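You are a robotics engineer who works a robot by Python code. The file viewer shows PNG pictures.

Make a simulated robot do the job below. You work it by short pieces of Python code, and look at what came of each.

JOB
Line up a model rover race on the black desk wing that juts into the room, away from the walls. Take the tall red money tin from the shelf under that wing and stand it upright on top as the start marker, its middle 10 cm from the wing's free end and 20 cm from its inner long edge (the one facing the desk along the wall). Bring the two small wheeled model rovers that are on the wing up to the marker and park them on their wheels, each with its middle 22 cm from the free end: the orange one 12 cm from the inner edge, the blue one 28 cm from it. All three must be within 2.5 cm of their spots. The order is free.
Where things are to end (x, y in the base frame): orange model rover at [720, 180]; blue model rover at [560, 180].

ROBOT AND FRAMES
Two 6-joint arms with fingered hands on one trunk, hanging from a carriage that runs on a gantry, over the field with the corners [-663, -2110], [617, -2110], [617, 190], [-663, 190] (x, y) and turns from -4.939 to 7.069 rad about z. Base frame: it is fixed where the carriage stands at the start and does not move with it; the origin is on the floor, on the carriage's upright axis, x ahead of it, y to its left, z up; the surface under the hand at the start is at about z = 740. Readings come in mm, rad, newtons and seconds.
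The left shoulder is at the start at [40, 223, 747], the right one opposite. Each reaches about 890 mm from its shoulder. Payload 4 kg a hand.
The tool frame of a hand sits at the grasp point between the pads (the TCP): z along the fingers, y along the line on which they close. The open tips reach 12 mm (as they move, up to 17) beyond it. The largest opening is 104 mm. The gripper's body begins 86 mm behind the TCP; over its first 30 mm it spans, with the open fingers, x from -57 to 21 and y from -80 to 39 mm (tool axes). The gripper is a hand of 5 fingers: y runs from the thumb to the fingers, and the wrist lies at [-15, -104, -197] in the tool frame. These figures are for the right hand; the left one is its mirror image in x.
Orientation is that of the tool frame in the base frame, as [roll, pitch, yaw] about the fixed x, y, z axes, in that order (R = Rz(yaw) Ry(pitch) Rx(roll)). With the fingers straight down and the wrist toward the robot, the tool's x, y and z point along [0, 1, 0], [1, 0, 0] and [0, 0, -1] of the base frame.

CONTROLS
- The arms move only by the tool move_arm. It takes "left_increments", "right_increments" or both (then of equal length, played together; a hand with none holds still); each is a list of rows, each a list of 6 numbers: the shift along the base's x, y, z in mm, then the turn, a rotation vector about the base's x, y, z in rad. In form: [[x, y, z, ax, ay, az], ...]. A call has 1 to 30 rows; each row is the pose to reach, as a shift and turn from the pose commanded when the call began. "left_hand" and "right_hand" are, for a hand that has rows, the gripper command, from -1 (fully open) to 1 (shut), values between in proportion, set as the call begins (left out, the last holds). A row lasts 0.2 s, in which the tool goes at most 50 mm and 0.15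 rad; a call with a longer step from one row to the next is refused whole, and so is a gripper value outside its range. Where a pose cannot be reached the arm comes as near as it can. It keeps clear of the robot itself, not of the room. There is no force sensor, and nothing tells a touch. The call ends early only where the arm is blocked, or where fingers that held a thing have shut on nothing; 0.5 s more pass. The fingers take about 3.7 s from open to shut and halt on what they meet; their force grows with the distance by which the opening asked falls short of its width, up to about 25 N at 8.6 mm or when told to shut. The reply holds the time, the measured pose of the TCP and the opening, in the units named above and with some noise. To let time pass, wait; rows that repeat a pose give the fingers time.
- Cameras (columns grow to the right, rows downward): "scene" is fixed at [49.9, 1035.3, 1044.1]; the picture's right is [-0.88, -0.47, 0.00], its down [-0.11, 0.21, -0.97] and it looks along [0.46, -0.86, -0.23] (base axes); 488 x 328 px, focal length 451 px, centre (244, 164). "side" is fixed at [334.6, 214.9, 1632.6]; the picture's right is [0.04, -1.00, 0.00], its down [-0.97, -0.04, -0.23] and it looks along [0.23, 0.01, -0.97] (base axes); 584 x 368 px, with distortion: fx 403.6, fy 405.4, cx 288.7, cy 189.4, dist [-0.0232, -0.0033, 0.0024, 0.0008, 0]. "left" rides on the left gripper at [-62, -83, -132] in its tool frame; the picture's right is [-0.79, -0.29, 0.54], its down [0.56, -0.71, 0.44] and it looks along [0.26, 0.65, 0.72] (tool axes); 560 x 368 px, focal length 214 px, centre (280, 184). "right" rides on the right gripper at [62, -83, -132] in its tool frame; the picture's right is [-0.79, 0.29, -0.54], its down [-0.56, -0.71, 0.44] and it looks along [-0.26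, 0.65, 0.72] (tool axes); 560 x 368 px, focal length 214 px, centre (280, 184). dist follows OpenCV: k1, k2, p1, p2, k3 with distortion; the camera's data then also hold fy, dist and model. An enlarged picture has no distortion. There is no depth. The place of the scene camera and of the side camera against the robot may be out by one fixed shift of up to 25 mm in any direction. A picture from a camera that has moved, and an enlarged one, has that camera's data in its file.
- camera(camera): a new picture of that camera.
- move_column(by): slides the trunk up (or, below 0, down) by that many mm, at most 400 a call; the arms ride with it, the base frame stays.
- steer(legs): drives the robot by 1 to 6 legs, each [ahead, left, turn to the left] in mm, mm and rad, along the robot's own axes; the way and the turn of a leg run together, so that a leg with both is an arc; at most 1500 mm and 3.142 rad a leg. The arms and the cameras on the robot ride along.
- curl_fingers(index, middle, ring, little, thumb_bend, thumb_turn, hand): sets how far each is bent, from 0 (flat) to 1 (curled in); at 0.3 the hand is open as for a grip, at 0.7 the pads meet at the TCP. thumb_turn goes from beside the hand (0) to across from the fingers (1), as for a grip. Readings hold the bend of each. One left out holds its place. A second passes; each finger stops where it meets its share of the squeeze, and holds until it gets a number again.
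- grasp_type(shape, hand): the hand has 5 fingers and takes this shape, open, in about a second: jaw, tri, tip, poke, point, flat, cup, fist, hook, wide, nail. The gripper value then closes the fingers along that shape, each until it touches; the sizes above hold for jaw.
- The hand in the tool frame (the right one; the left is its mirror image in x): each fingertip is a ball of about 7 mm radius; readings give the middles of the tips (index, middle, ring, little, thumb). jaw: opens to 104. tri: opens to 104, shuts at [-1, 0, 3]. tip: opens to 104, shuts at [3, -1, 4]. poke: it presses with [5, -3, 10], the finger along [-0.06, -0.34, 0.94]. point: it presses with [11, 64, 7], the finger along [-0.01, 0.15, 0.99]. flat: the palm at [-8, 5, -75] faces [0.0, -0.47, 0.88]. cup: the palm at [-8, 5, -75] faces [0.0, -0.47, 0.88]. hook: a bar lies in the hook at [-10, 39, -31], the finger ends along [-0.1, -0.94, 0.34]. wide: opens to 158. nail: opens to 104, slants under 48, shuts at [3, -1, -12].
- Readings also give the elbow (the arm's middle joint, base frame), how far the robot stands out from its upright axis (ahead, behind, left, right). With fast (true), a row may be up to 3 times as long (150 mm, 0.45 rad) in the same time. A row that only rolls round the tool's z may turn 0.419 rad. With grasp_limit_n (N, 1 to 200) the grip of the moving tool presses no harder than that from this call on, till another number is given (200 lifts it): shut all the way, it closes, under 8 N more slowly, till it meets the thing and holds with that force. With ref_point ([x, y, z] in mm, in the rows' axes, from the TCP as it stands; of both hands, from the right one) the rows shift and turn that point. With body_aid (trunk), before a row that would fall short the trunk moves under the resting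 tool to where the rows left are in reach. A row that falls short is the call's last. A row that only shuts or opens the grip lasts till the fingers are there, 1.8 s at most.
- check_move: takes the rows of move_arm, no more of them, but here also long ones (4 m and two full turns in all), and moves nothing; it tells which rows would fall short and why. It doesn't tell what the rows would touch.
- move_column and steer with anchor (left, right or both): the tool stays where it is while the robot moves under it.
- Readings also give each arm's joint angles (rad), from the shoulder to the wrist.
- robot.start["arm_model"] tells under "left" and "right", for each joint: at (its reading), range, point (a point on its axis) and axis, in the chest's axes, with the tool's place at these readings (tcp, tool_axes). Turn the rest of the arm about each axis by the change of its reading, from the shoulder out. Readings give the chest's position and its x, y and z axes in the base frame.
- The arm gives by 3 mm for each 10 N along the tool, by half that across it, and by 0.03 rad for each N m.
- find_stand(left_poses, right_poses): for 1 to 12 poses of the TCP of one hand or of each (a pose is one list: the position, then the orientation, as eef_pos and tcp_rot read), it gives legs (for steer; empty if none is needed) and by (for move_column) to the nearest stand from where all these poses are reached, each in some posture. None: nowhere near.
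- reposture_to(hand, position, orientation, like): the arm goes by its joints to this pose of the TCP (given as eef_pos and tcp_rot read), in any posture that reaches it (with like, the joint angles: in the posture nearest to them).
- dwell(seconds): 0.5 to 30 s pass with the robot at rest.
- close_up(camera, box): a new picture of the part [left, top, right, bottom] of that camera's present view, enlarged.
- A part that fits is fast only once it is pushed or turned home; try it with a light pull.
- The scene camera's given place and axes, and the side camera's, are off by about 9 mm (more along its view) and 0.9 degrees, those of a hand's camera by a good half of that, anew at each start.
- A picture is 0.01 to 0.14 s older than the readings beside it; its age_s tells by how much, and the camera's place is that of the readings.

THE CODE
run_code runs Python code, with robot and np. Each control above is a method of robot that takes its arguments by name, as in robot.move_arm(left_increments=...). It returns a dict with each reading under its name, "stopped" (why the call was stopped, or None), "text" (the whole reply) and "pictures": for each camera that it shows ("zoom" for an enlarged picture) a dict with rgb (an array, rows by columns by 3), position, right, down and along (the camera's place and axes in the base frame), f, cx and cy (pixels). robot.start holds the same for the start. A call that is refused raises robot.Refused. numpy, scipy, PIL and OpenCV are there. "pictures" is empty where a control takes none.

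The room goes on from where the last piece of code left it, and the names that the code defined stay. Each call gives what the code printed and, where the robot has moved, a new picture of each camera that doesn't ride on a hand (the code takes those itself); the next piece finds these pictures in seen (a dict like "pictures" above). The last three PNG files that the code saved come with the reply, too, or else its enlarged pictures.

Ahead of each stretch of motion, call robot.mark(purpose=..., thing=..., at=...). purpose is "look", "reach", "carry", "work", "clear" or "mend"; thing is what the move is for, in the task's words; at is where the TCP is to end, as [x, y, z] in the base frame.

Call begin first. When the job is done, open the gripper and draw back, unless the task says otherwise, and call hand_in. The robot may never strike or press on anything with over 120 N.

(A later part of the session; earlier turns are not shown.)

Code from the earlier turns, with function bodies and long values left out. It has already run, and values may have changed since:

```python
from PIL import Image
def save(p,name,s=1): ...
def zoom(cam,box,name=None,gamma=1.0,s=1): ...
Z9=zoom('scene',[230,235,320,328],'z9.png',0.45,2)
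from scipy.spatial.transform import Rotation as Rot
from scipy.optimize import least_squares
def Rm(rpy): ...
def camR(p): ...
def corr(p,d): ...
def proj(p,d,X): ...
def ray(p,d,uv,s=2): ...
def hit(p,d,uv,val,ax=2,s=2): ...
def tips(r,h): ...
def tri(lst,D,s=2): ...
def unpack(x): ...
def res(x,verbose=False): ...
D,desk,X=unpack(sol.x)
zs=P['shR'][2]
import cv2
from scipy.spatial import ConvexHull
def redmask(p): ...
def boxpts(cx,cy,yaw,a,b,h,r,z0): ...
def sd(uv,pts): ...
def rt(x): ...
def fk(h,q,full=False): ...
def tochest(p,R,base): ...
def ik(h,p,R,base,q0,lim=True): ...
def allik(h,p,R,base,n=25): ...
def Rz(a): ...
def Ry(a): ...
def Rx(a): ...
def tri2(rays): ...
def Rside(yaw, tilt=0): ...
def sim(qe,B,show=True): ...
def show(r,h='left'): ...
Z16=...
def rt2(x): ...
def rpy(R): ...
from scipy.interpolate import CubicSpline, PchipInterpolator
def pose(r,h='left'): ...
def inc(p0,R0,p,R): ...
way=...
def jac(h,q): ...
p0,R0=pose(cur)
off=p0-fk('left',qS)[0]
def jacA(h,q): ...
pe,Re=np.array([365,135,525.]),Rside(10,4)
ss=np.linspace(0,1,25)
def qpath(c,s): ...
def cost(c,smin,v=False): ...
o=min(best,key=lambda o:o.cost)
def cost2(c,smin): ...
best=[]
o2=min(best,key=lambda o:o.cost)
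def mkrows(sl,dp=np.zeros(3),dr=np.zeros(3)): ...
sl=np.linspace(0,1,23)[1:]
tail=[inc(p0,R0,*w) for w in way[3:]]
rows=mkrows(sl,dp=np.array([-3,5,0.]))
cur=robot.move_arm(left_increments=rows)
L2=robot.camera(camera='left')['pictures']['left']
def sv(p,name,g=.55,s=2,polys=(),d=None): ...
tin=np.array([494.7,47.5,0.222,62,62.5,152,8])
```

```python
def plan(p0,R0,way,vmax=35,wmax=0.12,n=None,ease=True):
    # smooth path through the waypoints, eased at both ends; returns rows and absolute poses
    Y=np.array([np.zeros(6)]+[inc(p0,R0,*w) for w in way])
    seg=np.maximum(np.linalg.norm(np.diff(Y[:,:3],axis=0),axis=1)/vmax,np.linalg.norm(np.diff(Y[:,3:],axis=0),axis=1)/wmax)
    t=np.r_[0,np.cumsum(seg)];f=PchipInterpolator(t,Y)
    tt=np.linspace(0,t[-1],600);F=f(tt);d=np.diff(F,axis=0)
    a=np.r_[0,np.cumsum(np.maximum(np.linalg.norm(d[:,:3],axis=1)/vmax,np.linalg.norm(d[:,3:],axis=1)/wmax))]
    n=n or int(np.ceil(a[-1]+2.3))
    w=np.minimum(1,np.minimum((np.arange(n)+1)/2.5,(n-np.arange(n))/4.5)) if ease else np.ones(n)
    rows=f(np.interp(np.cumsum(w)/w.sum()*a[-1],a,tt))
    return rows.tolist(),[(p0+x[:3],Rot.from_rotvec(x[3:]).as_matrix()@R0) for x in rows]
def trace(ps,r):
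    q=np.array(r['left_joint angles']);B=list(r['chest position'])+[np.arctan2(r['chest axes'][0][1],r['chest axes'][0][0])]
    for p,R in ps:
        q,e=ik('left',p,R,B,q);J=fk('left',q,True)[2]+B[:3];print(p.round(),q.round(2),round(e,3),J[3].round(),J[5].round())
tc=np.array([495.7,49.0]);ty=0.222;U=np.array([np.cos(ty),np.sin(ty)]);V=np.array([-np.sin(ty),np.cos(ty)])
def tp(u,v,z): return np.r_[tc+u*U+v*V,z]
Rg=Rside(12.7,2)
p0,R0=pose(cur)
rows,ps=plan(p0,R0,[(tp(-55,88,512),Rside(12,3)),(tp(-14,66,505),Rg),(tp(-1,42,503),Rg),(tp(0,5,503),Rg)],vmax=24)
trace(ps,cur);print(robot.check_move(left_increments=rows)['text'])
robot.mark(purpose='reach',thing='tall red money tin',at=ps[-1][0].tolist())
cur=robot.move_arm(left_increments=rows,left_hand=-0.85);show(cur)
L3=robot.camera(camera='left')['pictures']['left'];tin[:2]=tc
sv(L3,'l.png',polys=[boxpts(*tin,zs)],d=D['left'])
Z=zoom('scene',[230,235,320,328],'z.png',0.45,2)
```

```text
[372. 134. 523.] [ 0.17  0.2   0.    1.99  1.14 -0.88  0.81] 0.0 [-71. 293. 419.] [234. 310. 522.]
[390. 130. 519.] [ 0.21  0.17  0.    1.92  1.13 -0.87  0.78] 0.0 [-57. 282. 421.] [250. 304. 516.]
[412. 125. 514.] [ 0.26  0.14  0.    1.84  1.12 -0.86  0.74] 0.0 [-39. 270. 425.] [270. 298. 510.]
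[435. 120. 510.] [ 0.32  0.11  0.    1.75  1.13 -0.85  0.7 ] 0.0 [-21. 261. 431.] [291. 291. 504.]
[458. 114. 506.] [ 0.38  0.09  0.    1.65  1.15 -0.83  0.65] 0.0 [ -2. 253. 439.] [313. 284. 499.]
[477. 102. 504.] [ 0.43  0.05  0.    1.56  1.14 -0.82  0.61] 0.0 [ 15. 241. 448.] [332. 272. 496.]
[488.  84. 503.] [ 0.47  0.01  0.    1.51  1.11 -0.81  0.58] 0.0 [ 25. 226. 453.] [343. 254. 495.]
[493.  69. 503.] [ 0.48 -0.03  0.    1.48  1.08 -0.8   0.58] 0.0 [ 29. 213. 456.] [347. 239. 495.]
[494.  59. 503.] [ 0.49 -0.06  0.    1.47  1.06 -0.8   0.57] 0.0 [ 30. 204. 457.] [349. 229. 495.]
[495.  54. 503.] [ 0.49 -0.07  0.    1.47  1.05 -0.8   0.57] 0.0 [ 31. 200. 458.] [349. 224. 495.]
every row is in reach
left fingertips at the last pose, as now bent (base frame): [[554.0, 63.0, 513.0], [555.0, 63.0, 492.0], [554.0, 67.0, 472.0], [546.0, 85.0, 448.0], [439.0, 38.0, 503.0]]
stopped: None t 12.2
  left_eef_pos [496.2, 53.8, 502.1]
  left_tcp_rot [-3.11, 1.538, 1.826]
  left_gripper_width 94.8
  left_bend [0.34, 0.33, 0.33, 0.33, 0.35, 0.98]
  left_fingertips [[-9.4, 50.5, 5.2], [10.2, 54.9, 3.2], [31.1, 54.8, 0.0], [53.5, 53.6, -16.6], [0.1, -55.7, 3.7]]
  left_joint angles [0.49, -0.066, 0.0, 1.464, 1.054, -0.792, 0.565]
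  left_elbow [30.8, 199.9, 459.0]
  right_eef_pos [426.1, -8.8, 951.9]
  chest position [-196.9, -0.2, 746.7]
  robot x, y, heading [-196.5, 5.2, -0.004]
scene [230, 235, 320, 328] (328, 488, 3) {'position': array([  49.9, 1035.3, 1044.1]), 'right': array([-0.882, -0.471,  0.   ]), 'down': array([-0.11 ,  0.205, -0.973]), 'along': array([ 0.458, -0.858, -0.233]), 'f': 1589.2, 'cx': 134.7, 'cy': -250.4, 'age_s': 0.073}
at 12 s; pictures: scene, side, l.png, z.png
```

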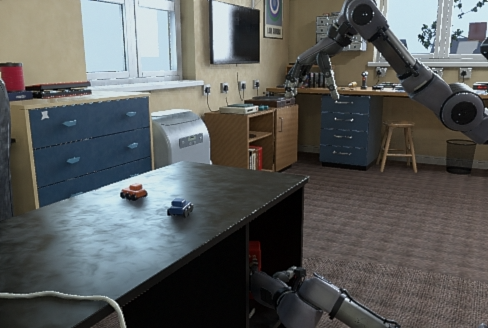

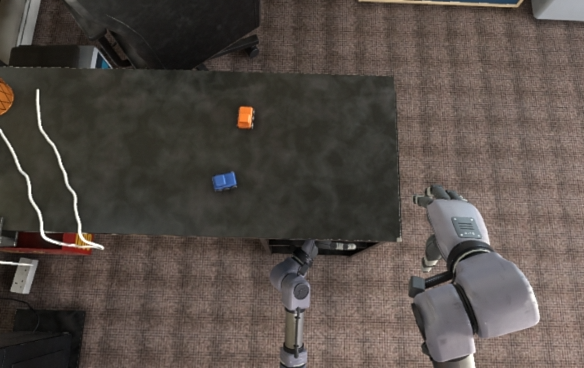

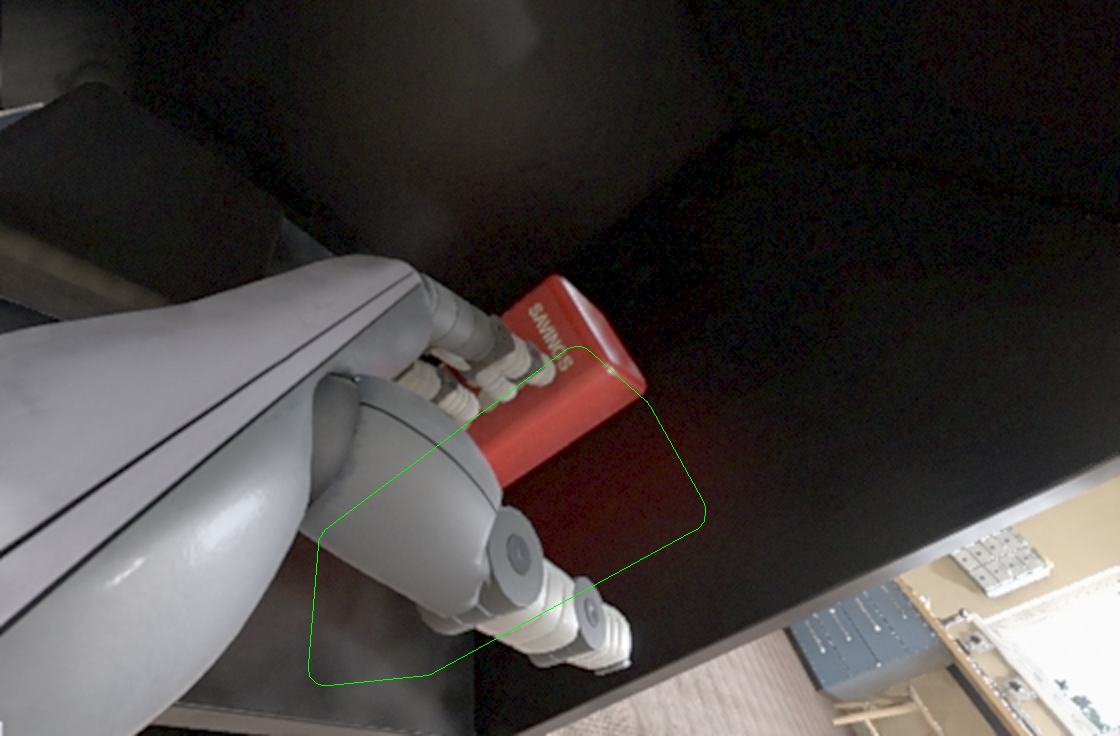

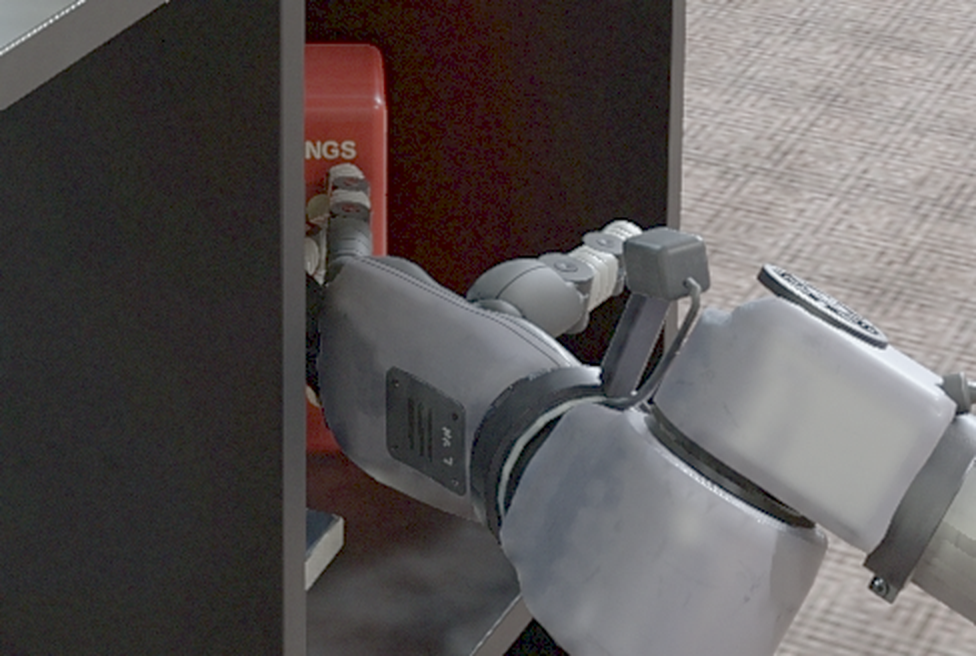

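```python
print(cur['text'])
Za=zoom('left',[200,120,350,260],'za.png',0.5,2)
Zb=zoom('scene',[235,235,285,310],'zb.png',0.45,2)
Zc=zoom('right',[0,150,330,368],'zc.png',0.45,2)
```

```text
clock: 12.2
left_eef_pos: [496.2, 53.8, 502.1]
left_tcp_rot: [-3.11, 1.538, 1.826]
left_gripper_width: 94.8
left_shape: jaw
left_bend: [0.34, 0.33, 0.33, 0.33, 0.35, 0.98]
left_fingertips: [[-9.4, 50.5, 5.2], [10.2, 54.9, 3.2], [31.1, 54.8, 0.0], [53.5, 53.6, -16.6], [0.1, -55.7, 3.7]]
left_joint angles: [0.49, -0.066, 0.0, 1.464, 1.054, -0.792, 0.565]
left_elbow: [30.8, 199.9, 459.0]
right_eef_pos: [426.1, -8.8, 951.9]
right_tcp_rot: [-3.141, 0.0, 1.572]
right_gripper_width: 103.8
right_shape: jaw
right_bend: [0.3, 0.3, 0.3, 0.3, 0.3, 0.98]
right_fingertips: [[11.3, 58.0, 3.0], [-9.6, 58.4, 3.8], [-30.5, 58.9, 0.5], [-54.8, 54.7, -17.8], [0.5, -58.6, 1.9]]
right_joint angles: [2.089, -0.41, 0.0, 0.356, -0.052, -1.81, 0.394]
right_elbow: [101.5, -86.0, 929.1]
left joints allow a turn about the tool's z of: [1.047, -2.094]
trunk travel left (down, up): [-160.0, 640.0]
robot x, y, heading: [-196.5, 5.2, -0.004]
stands out: [762.0, 94.0, 282.0, 296.0]
chest position: [-196.9, -0.2, 746.7]
chest axes: [[1.0, 0.0001, 0.0], [-0.0001, 1.0, 0.0], [0.0, 0.0, 1.0]]
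left [200, 120, 350, 260] (368, 560, 3) {'position': array([387.9, 163.2, 568.6]), 'right': array([-0.155, -0.617,  0.771]), 'down': array([-0.596, -0.565, -0.571]), 'along': array([ 0.788, -0.548, -0.28 ]), 'f': 561.3, 'cx': 293.1, 'cy': 168.2, 'age_s': 0.098}
scene [235, 235, 285, 310] (328, 488, 3) {'position': array([  49.9, 1035.3, 1044.1]), 'right': array([-0.882, -0.471,  0.   ]), 'down': array([-0.11 ,  0.205, -0.973]), 'along': array([ 0.458, -0.858, -0.233]), 'f': 1970.6, 'cx': 174.0, 'cy': -310.5, 'age_s': 0.073}
right [0, 150, 330, 368] (368, 560, 3) {'position': array([ 343.6,   53.8, 1084.2]), 'right': array([ 0.29 , -0.789,  0.542]), 'down': array([-0.706, -0.559, -0.436]), 'along': array([ 0.646, -0.256, -0.719]), 'f': 360.5, 'cx': 472.7, 'cy': 57.4, 'age_s': 0.066}
at 12 s; pictures: za.png, zb.png, zc.png
```

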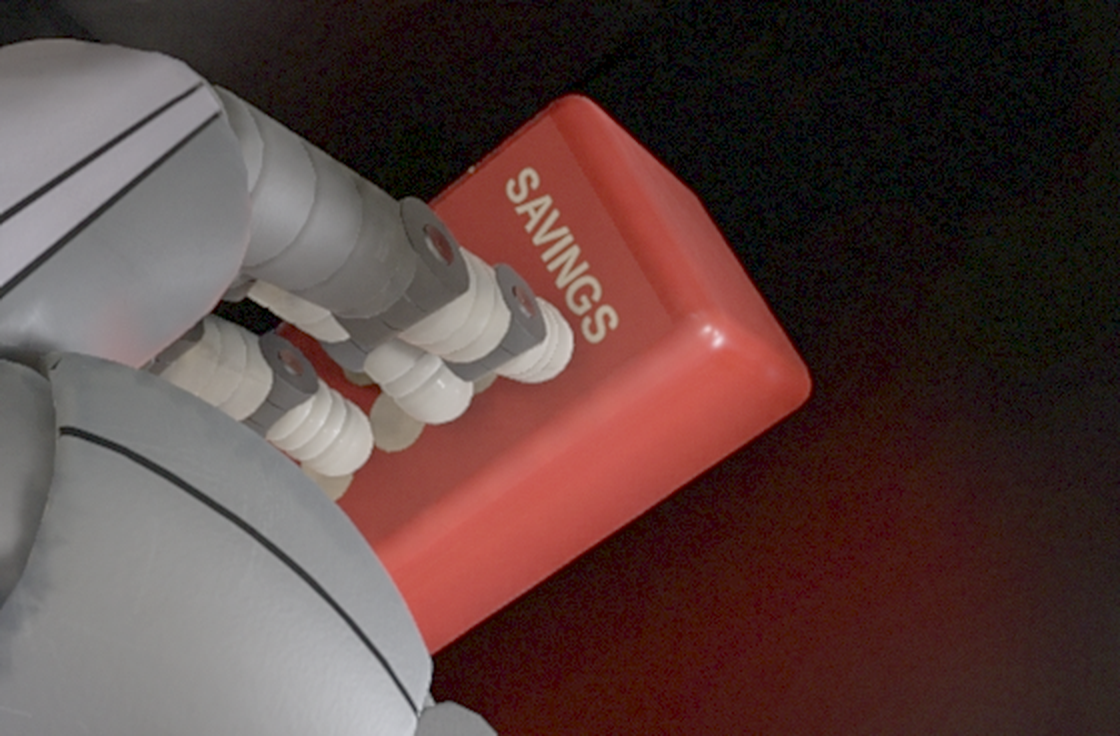

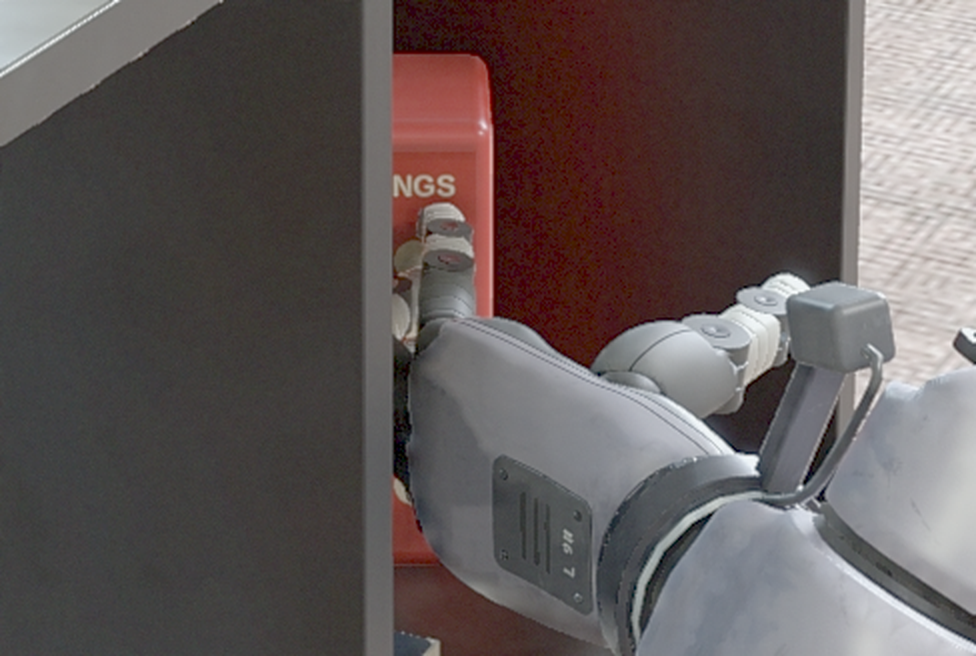

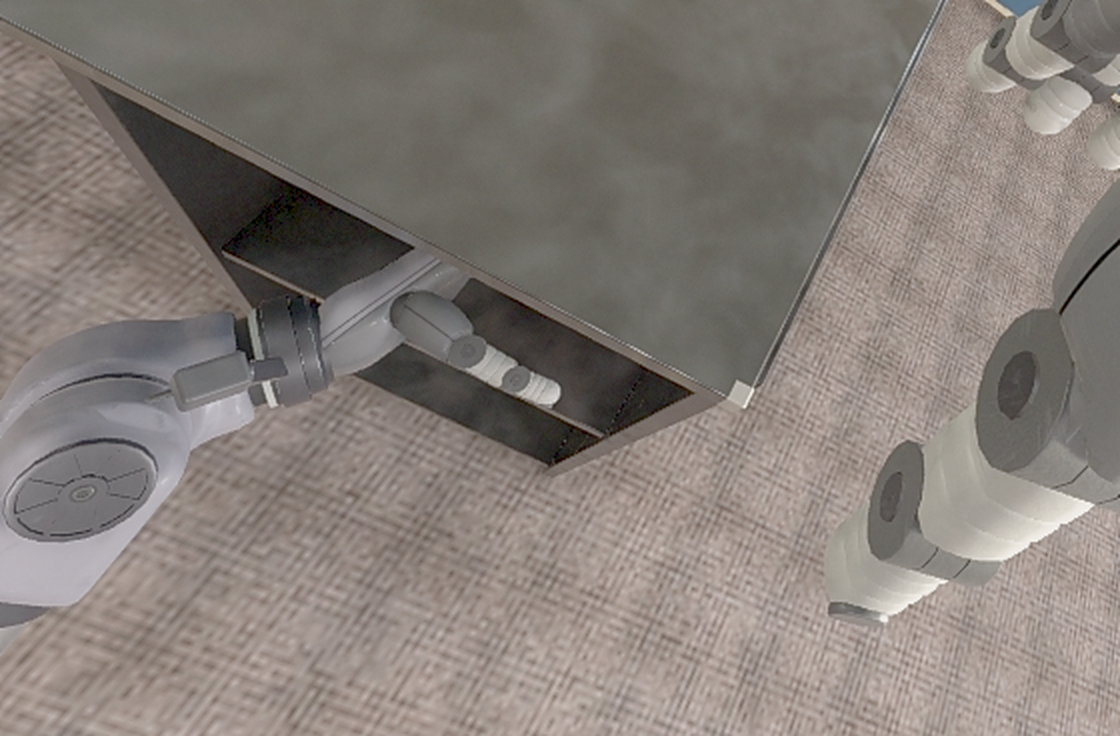

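```python
Oa=np.array([(440,195),(500,146),(545,108),(575,95),(640,146),(690,189),(740,267),(790,343),(811,385),(760,432),(600,543),(445,646)])/2
Ob=np.array([(400,54),(440,54),(470,55),(490,85),(493,150),(493,230),(493,310),(400,565),(430,565)])/2
def tinpts(x):
    B=boxpts(0,0,0,*tin[3:],0)
    return Rot.from_rotvec([x[4],x[5],0]).apply(Rot.from_euler('z',x[2]).apply(B))+[x[0],x[1],x[3]]
def rt3(x,w):
    B=tinpts(x);return np.r_[sd(proj(Za,D['left'],B),Oa)*.4,sd(proj(Zb,D['scene'],B),Ob)*.65,w*(x[3]-zs),w*100*x[4],w*100*x[5]]
for w in (5,0.02):
    s3=least_squares(rt3,[570,25,0.5,zs,0,0],args=(w,),x_scale=[1,1,.02,1,.02,.02]);print(s3.x,np.degrees(s3.x[2]),s3.fun)
    if w==5: T2=s3.x
B=tinpts(T2);print(B.min(0),B.max(0))
print(tips(cur,'left'))
print('S letter',tri([('scene',Zb,(448,186)),('left',Za,(600,326))],D),'N',tri([('scene',Zb,(404,185)),('left',Za,(563,268))],D))
print('old S',tri([('scene',Z9,(512,214)),('left',Z16,(710,265))],D))
sv(Za,'za.png',polys=[B],d=D['left'])
```

```text
[577.165  36.292   0.519 392.893  -0.001   0.   ] 29.742384662459944 [ 1.583  1.588  1.786  1.008 -1.783 -1.669 -2.224 -2.2   -0.981 -0.258  0.313  0.114  1.214  1.04   1.666  2.158  0.432  0.568  0.704 -2.744 -2.582
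  0.288 -0.449  0.055]
[580.497  30.638   0.513 392.464  -0.055  -0.034] 29.389935190751057 [ 1.296  0.715  0.48   1.439 -0.792 -2.203 -2.68  -2.593 -0.916 -0.115 -0.157 -0.942  1.597  1.494  1.847  1.649  0.201  0.392  0.728 -1.236 -1.134
 -0.007 -0.109 -0.068]
[537.662  -3.244 392.877] [616.596  76.    544.877]
[[546.673  59.633 511.272]
 [550.358  63.18  491.744]
 [549.378  66.94  470.96 ]
 [544.344  83.562 449.117]
 [442.706  37.845 501.936]]
S letter [545.958  57.48  525.98 ] N [557.735  64.002 525.817]
old S [469.967  79.299 528.49 ]
at 12 s; pictures: za.png
```

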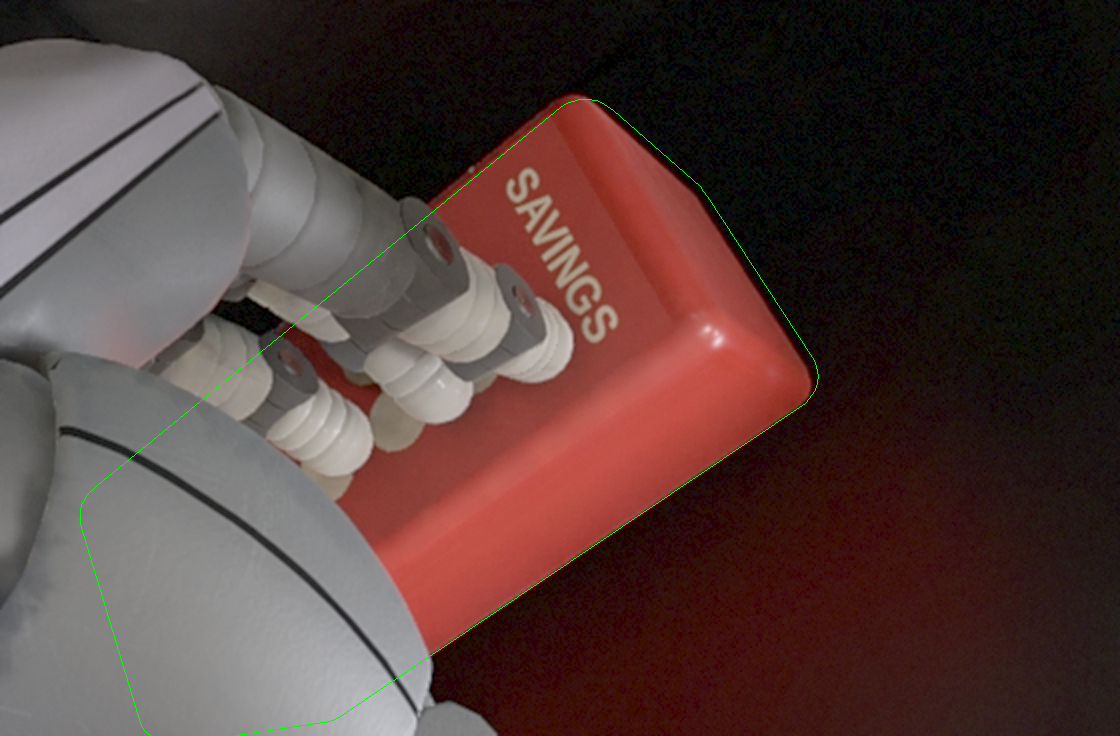

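```python
print('case corner',tri([('left',L3,(282,212)),('left',Z16,(428,362))],D))
def settin(c,y):
    global tc,ty,U,V
    tc=np.array(c,float);ty=y;U=np.array([np.cos(ty),np.sin(ty)]);V=np.array([-np.sin(ty),np.cos(ty)])
settin([579,32],0.515)
p0,R0=pose(cur)
rows,ps=plan(p0,R0,[(tp(-62,78,504),Rside(14,2)),(tp(-38,80,508),Rside(22,2)),(tp(-4,72,509),Rside(29,2))],vmax=14,wmax=0.07)
trace(ps,cur);print(robot.check_move(left_increments=rows)['text'])
for p,R in ps:
    f=(p+R@np.array([0,55,5.]))[:2]-tc;print(round(f@U),round(f@V),end=' | ')
robot.mark(purpose='mend',thing='tall red money tin',at=ps[-1][0].tolist())
cur=robot.move_arm(left_increments=rows);show(cur)
L4=robot.camera(camera='left')['pictures']['left']
sv(L4,'l.png',polys=[tinpts(T2)],d=D['left'])
Za=zoom('left',[200,150,380,310],'za.png',0.5,2)
Zb=zoom('scene',[235,235,285,310],'zb.png',0.45,2)
```

```text
case corner [516.332 174.839 508.769]
[493.  58. 502.] [ 0.48 -0.06  0.    1.48  1.05 -0.8   0.58] 0.0 [ 28. 202. 456.] [347. 227. 494.]
[487.  66. 503.] [ 0.46 -0.05  0.    1.52  1.04 -0.8   0.6 ] 0.0 [ 22. 207. 452.] [340. 234. 495.]
[491.  76. 506.] [ 0.45 -0.05  0.    1.54  0.99 -0.76  0.64] 0.0 [ 19. 205. 450.] [335. 235. 498.]
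[501.  81. 507.] [ 0.45 -0.07  0.    1.54  0.9  -0.71  0.69] 0.0 [ 19. 198. 450.] [335. 230. 499.]
[513.  85. 508.] [ 0.46 -0.09  0.    1.51  0.83 -0.65  0.73] 0.0 [ 22. 191. 453.] [338. 224. 500.]
[523.  89. 509.] [ 0.48 -0.11  0.    1.48  0.78 -0.61  0.75] 0.0 [ 27. 187. 456.] [343. 220. 501.]
[532.  91. 509.] [ 0.49 -0.11  0.    1.45  0.75 -0.58  0.77] 0.0 [ 31. 184. 460.] [347. 218. 501.]
[537.  92. 509.] [ 0.5  -0.12  0.    1.43  0.73 -0.56  0.78] 0.0 [ 35. 183. 462.] [351. 216. 501.]
[540.  93. 509.] [ 0.51 -0.12  0.    1.42  0.73 -0.55  0.78] 0.0 [ 36. 182. 463.] [353. 215. 501.]
every row is in reach
left fingertips at the last pose, as now bent (base frame): [[588.0, 112.0, 519.0], [590.0, 115.0, 499.0], [588.0, 120.0, 479.0], [577.0, 134.0, 456.0], [493.0, 62.0, 509.0]]
-11 44 | -12 55 | -2 64 | 10 67 | 23 69 | 34 69 | 43 68 | 48 67 | 51 67 | stopped: None t 14.3
  left_eef_pos [541.5, 91.6, 509.2]
  left_tcp_rot [3.095, 1.535, 2.029]
  left_gripper_width 94.8
  left_bend [0.34, 0.33, 0.33, 0.33, 0.35, 0.98]
  left_fingertips [[-9.4, 50.5, 5.2], [10.2, 54.9, 3.2], [31.1, 54.8, 0.0], [53.5, 53.6, -16.6], [0.1, -55.7, 3.7]]
  left_joint angles [0.511, -0.119, 0.0, 1.421, 0.728, -0.552, 0.778]
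  left_elbow [33.6, 181.3, 463.5]
  right_eef_pos [426.3, -8.8, 951.9]
  chest position [-196.7, -0.2, 746.7]
  robot x, y, heading [-196.5, 5.2, -0.004]
left [200, 150, 380, 310] (368, 560, 3) {'position': array([405.5, 165.8, 575.3]), 'right': array([ 0.022, -0.639,  0.769]), 'down': array([-0.416, -0.705, -0.574]), 'along': array([ 0.909, -0.307, -0.281]), 'f': 491.2, 'cx': 257.0, 'cy': 78.2, 'age_s': 0.072}
scene [235, 235, 285, 310] (328, 488, 3) {'position': array([  49.9, 1035.3, 1044.1]), 'right': array([-0.882, -0.471,  0.   ]), 'down': array([-0.11 ,  0.205, -0.973]), 'along': array([ 0.458, -0.858, -0.233]), 'f': 1970.6, 'cx': 174.0, 'cy': -310.5, 'age_s': 0.08}
at 14 s; pictures: scene, side, l.png, za.png, zb.png
```

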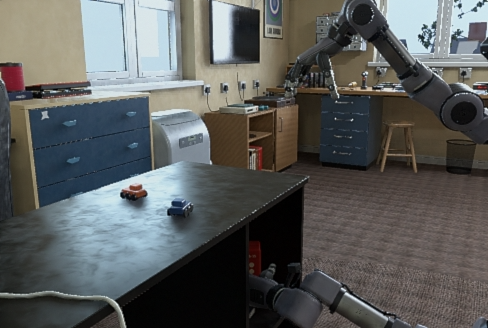

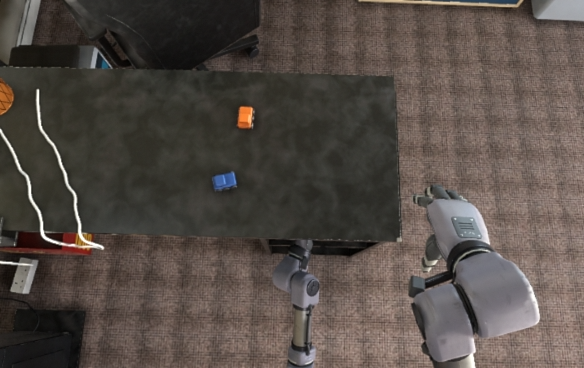

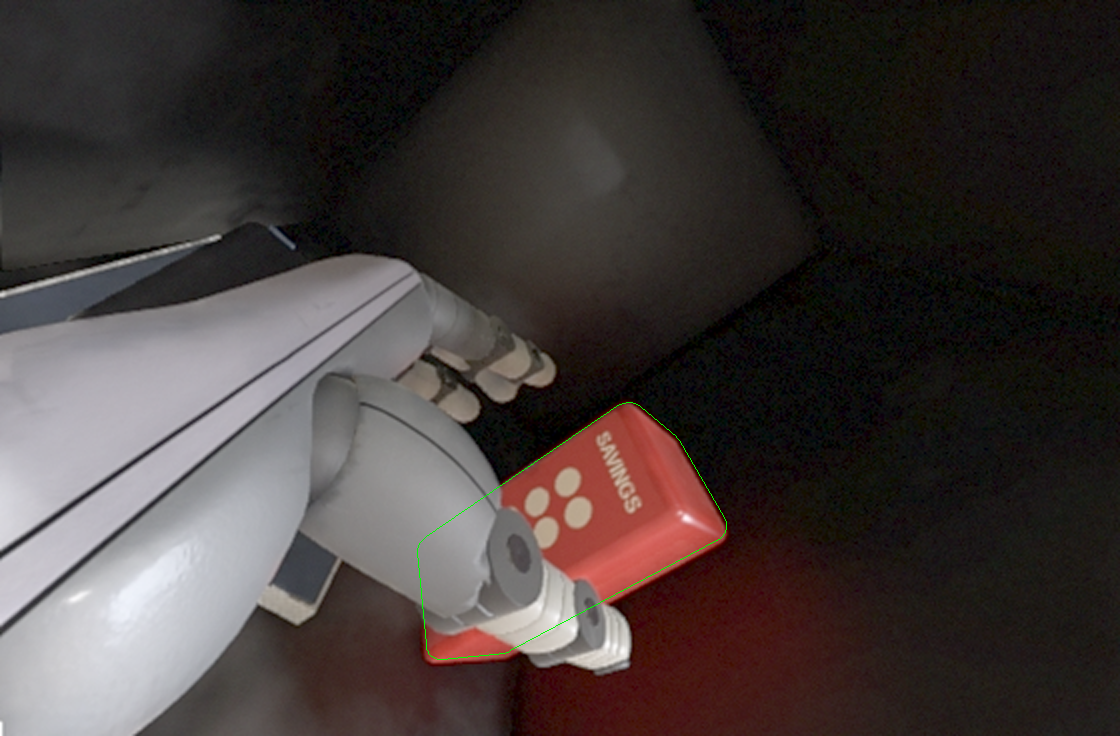

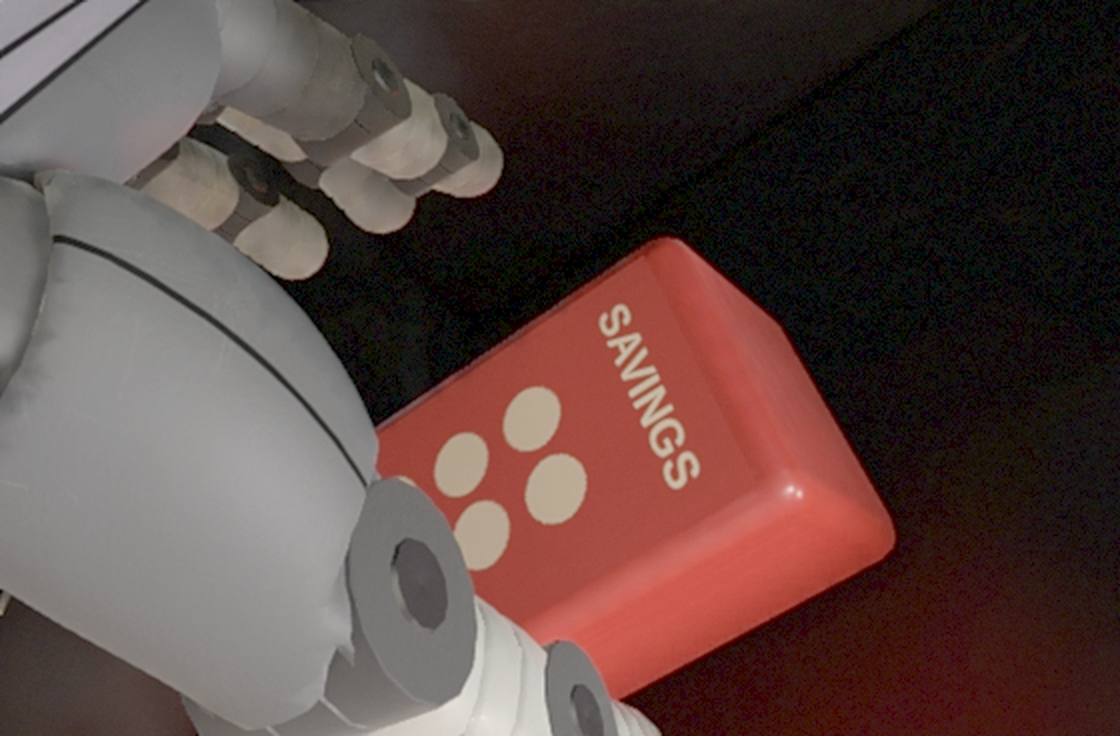

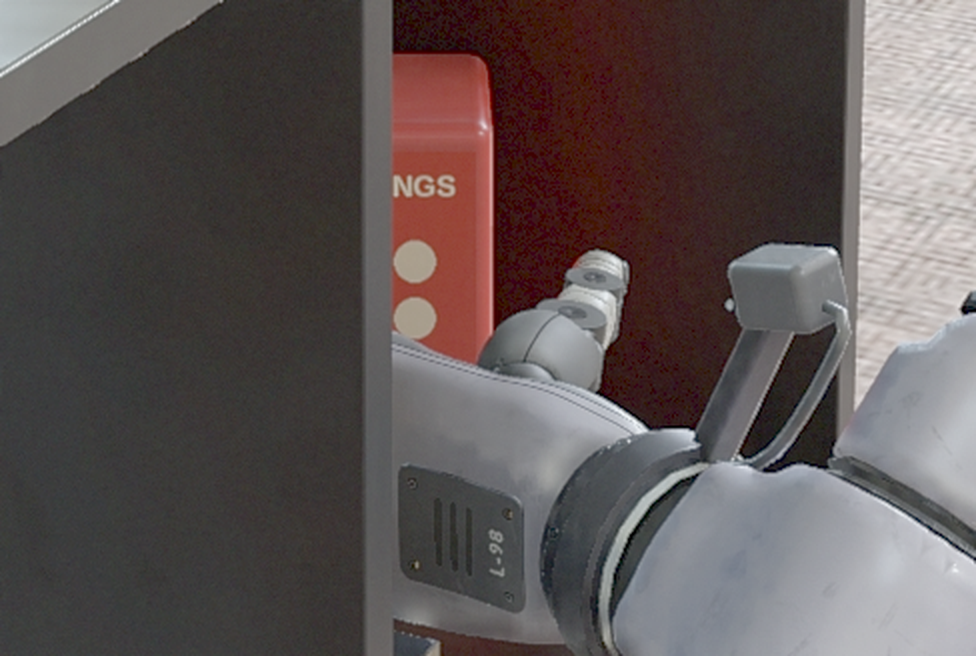

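```python
Oa=np.array([(385,424),(500,344),(600,275),(665,237),(730,280),(780,324),(830,410),(880,500),(895,540),(800,604),(700,657),(630,694)])/2
Ob=np.array([(400,54),(440,54),(470,55),(490,85),(493,150),(493,230),(493,310)])/2
Oc=np.array([(432,664),(480,661),(505,659),(422,645)])/2
def rt4(x): return np.r_[rt3(x,5),sd(proj(L4,D['left'],tinpts(x)),Oc)]
s3=least_squares(rt4,T2,x_scale=[1,1,.02,1,.02,.02]);print(s3.x,np.degrees(s3.x[2]),s3.fun)
print('S',tri([('scene',Zb,(448,186)),('left',Za,(681,470))],D),'dot',tri([('scene',Zb,(415,261)),('left',Za,(556,488))],D))
print([hit(Za,D['left'],u,z) for u,z in[((681,470),526),((615,320),526),((556,488),501),((532,418),501)]])
print('wall',hit(L4,D['left'],(516,700),zs),'book',hit(L4,D['left'],(298,625),zs))
```

```text
[574.999  36.348   0.482 392.785  -0.      0.001] 27.628776176153625 [ 0.148  0.432  0.585  0.241 -0.8   -1.005 -1.278 -1.688 -0.697 -0.053 -0.092 -0.137  1.77   1.775  1.62  -0.381 -0.597 -0.482 -0.367 -0.254 -0.208
  0.683  1.566  0.657  0.59   0.307]
S [547.29   54.563 524.806] dot [555.653  59.508 500.167]
[array([541.474,  59.974, 526.   ]), array([569.888,  75.149, 526.   ]), array([551.615,  62.784, 501.   ]), array([564.962,  69.917, 501.   ])]
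wall [548.136 -18.254 392.836] book [521.603 109.495 392.836]
at 14 s; pictures: none, as the robot has not moved
```

```python
settin([576,35.5],np.radians(28));T2=np.array([576,35.5,ty,zs,0,0])
Rg=Rside(28,2)
p0,R0=pose(cur)
rows,ps=plan(p0,R0,[(tp(0,48,508),Rg),(tp(0,6,507),Rg)],vmax=14,wmax=0.07)
trace(ps[-2:],cur);print(robot.check_move(left_increments=rows)['text'])
robot.mark(purpose='reach',thing='tall red money tin',at=ps[-1][0].tolist())
cur=robot.move_arm(left_increments=rows);show(cur)
L5=robot.camera(camera='left')['pictures']['left']
sv(L5,'l.png',polys=[tinpts(T2)],d=D['left'])
```

```text
[572.  44. 507.] [ 0.63 -0.19  0.    1.21  0.75 -0.47  0.69] 0.0 [ 67. 158. 492.] [387. 169. 499.]
[573.  41. 507.] [ 0.63 -0.2   0.    1.2   0.75 -0.47  0.69] 0.0 [ 68. 156. 493.] [388. 166. 499.]
every row is in reach
left fingertips at the last pose, as now bent (base frame): [[620.0, 60.0, 517.0], [622.0, 64.0, 497.0], [620.0, 68.0, 476.0], [610.0, 83.0, 454.0], [524.0, 12.0, 507.0]]
stopped: None t 16.1
  left_eef_pos [571.8, 41.4, 507.9]
  left_tcp_rot [-3.14, 1.537, 2.062]
  left_gripper_width 94.8
  left_bend [0.34, 0.33, 0.33, 0.33, 0.35, 0.98]
  left_fingertips [[-9.4, 50.5, 5.2], [10.2, 54.9, 3.2], [31.1, 54.8, 0.0], [53.5, 53.6, -16.6], [0.1, -55.7, 3.7]]
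  left_joint angles [0.63, -0.195, 0.0, 1.208, 0.742, -0.468, 0.689]
  left_elbow [67.8, 156.7, 492.8]
  right_eef_pos [426.2, -8.8, 951.9]
  chest position [-196.8, -0.1, 746.7]
  robot x, y, heading [-196.5, 5.2, -0.004]
at 16 s; pictures: scene, side, l.png
```

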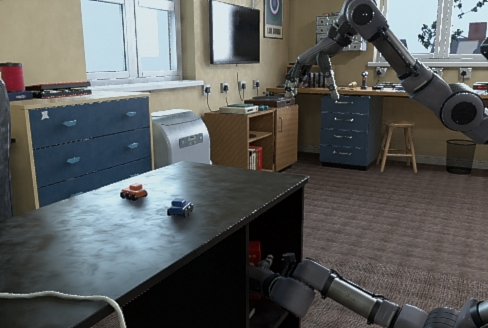

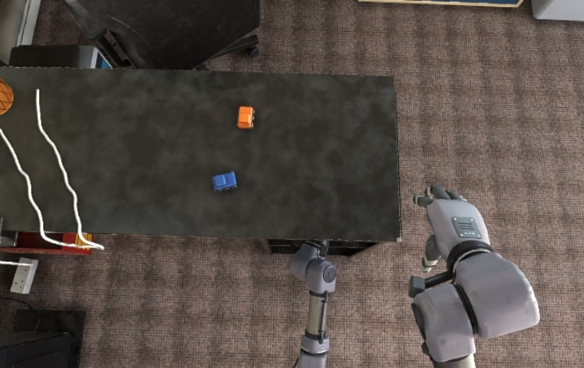

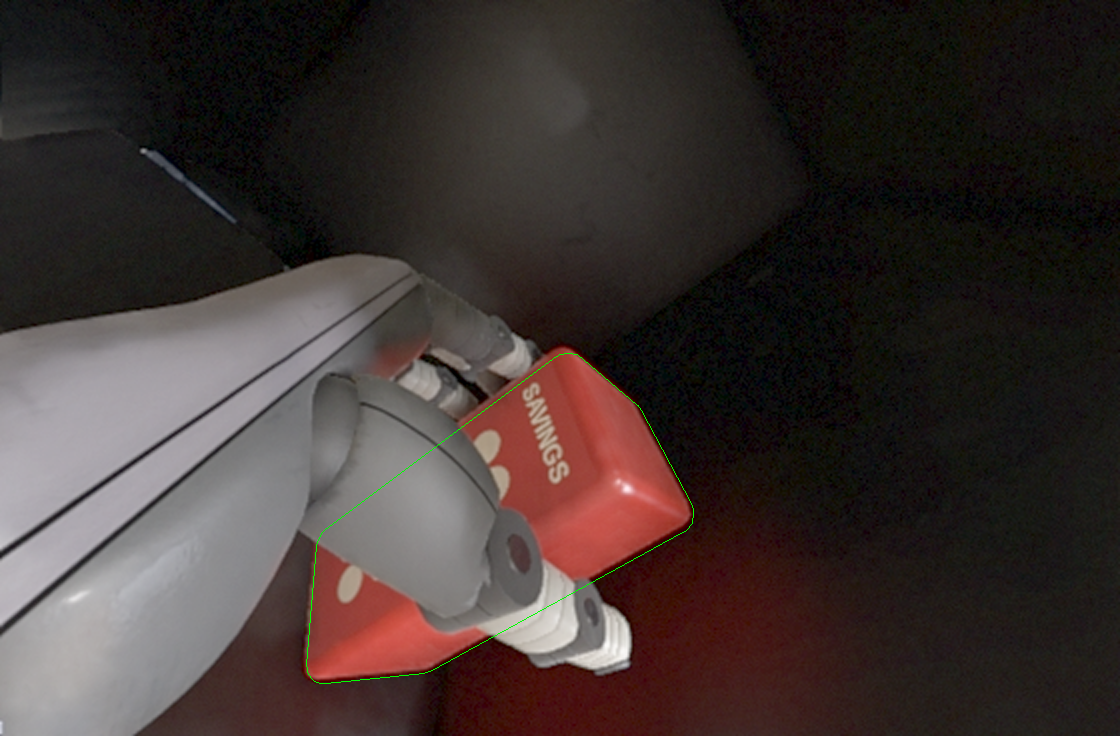

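```python
robot.mark(purpose='reach',thing='tall red money tin',at=cur['left_eef_pos'])
cur=robot.move_arm(left_increments=[[0,0,0,0,0,0]],left_hand=1,grasp_limit_n=16);show(cur)
L6=robot.camera(camera='left')['pictures']['left']
sv(L6,'l.png',polys=[tinpts(T2)],d=D['left'])
Zb=zoom('scene',[235,235,285,310],'zb.png',0.45,2)
```

```text
stopped: None t 18.4
  left_eef_pos [571.3, 41.8, 507.8]
  left_tcp_rot [-3.14, 1.539, 2.062]
  left_gripper_width 63.7
  left_bend [0.43, 0.46, 0.46, 0.46, 0.5, 0.99]
  left_fingertips [[-9.1, 41.3, 5.4], [10.3, 38.0, 4.1], [28.8, 37.2, 0.8], [50.8, 37.5, -11.2], [-1.1, -33.5, 3.1]]
  left_joint angles [0.628, -0.195, 0.0, 1.21, 0.742, -0.468, 0.689]
  left_elbow [67.8, 156.7, 492.8]
  right_eef_pos [426.2, -8.8, 951.9]
  chest position [-196.9, -0.1, 746.8]
  robot x, y, heading [-196.5, 5.2, -0.004]
scene [235, 235, 285, 310] (328, 488, 3) {'position': array([  49.9, 1035.3, 1044.1]), 'right': array([-0.882, -0.471,  0.   ]), 'down': array([-0.11 ,  0.205, -0.973]), 'along': array([ 0.458, -0.858, -0.233]), 'f': 1970.6, 'cx': 174.0, 'cy': -310.5, 'age_s': 0.078}
at 18 s; pictures: scene, side, l.png, zb.png
```

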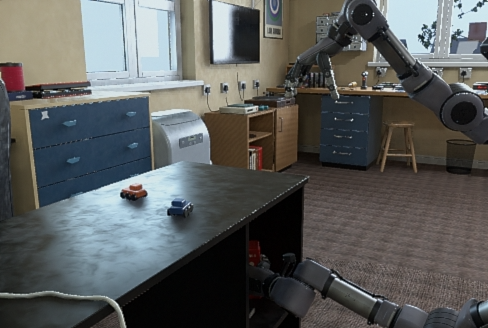

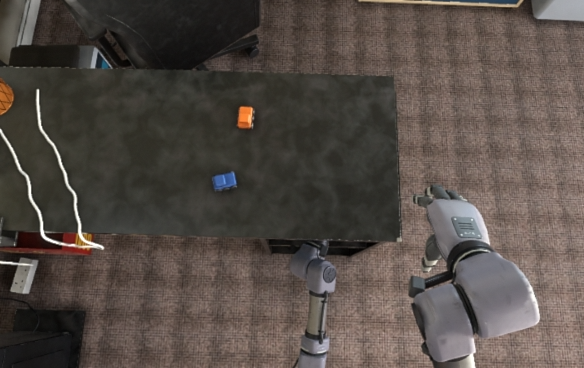

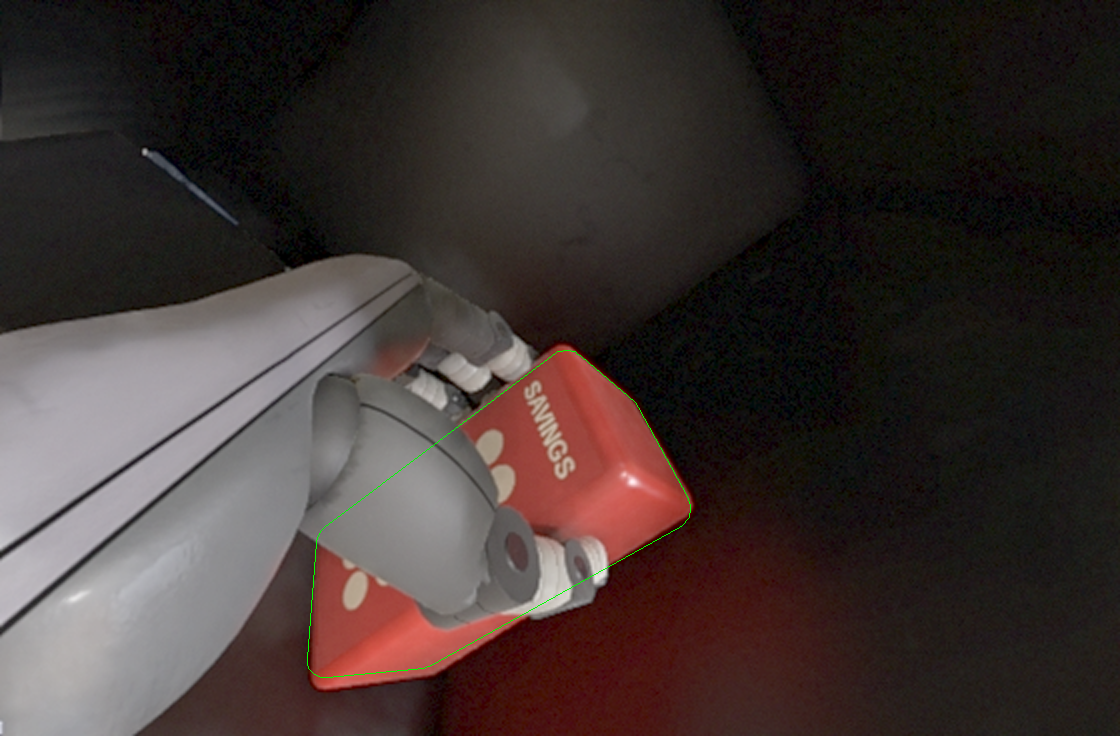

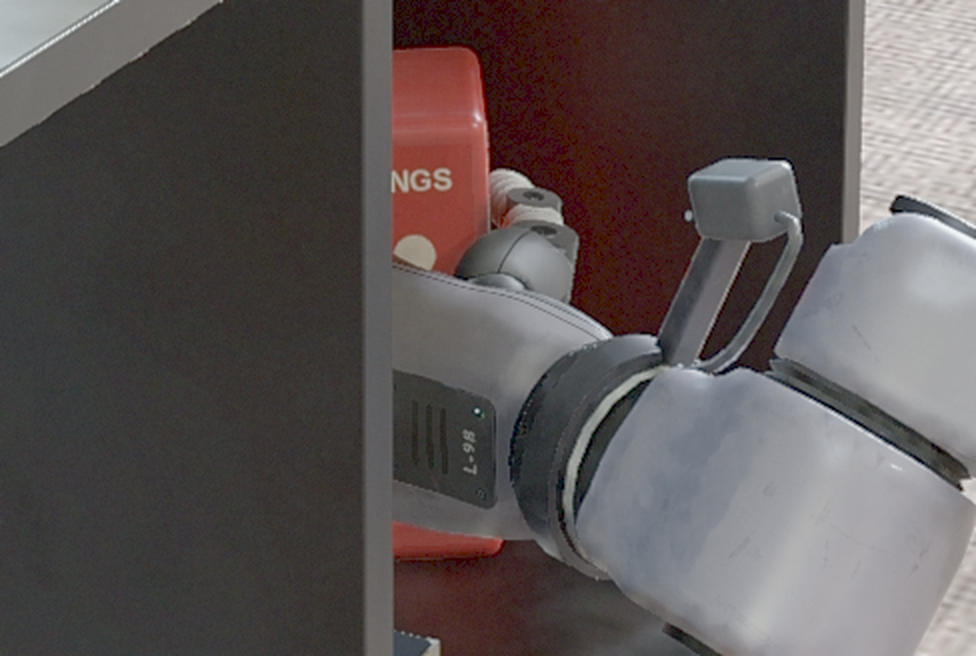

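```python
p0,R0=pose(cur)
rows,ps=plan(p0,R0,[((569,44,525),Rside(28,2)),((545,52,534),Rside(26,2)),((505,58,537),Rside(21,2))],vmax=20,wmax=0.07)
print(len(rows),robot.check_move(left_increments=rows)['text'])
robot.mark(purpose='carry',thing='tall red money tin',at=[636,74,856])
cur=robot.move_arm(left_increments=rows);show(cur)
L7=robot.camera(camera='left')['pictures']['left']
sv(L7,'l.png')
Zb=zoom('scene',[230,225,320,328],'zb.png',0.45,2)
```

```text
7 every row is in reach
left fingertips at the last pose, as now bent (base frame): [[546.0, 66.0, 545.0], [542.0, 68.0, 526.0], [541.0, 72.0, 507.0], [536.0, 83.0, 486.0], [476.0, 43.0, 537.0]]
stopped: None t 20.4
  left_eef_pos [505.7, 58.3, 537.1]
  left_tcp_rot [-3.112, 1.528, 1.967]
  left_gripper_width 63.7
  left_bend [0.43, 0.46, 0.46, 0.45, 0.5, 1.0]
  left_fingertips [[-9.0, 40.3, 5.6], [10.3, 38.0, 4.1], [28.8, 37.2, 0.8], [51.3, 39.4, -12.1], [-1.1, -33.5, 3.1]]
  left_joint angles [0.476, -0.154, 0.0, 1.569, 0.75, -0.738, 0.771]
  left_elbow [27.1, 172.4, 459.3]
  right_eef_pos [426.0, -8.8, 951.8]
  chest position [-197.0, -0.1, 746.7]
  robot x, y, heading [-196.5, 5.2, -0.004]
scene [230, 225, 320, 328] (328, 488, 3) {'position': array([  49.9, 1035.3, 1044.1]), 'right': array([-0.882, -0.471,  0.   ]), 'down': array([-0.11 ,  0.205, -0.973]), 'along': array([ 0.458, -0.858, -0.233]), 'f': 1434.9, 'cx': 145.3, 'cy': -194.3, 'age_s': 0.085}
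at 20 s; pictures: scene, side, l.png, zb.png
```

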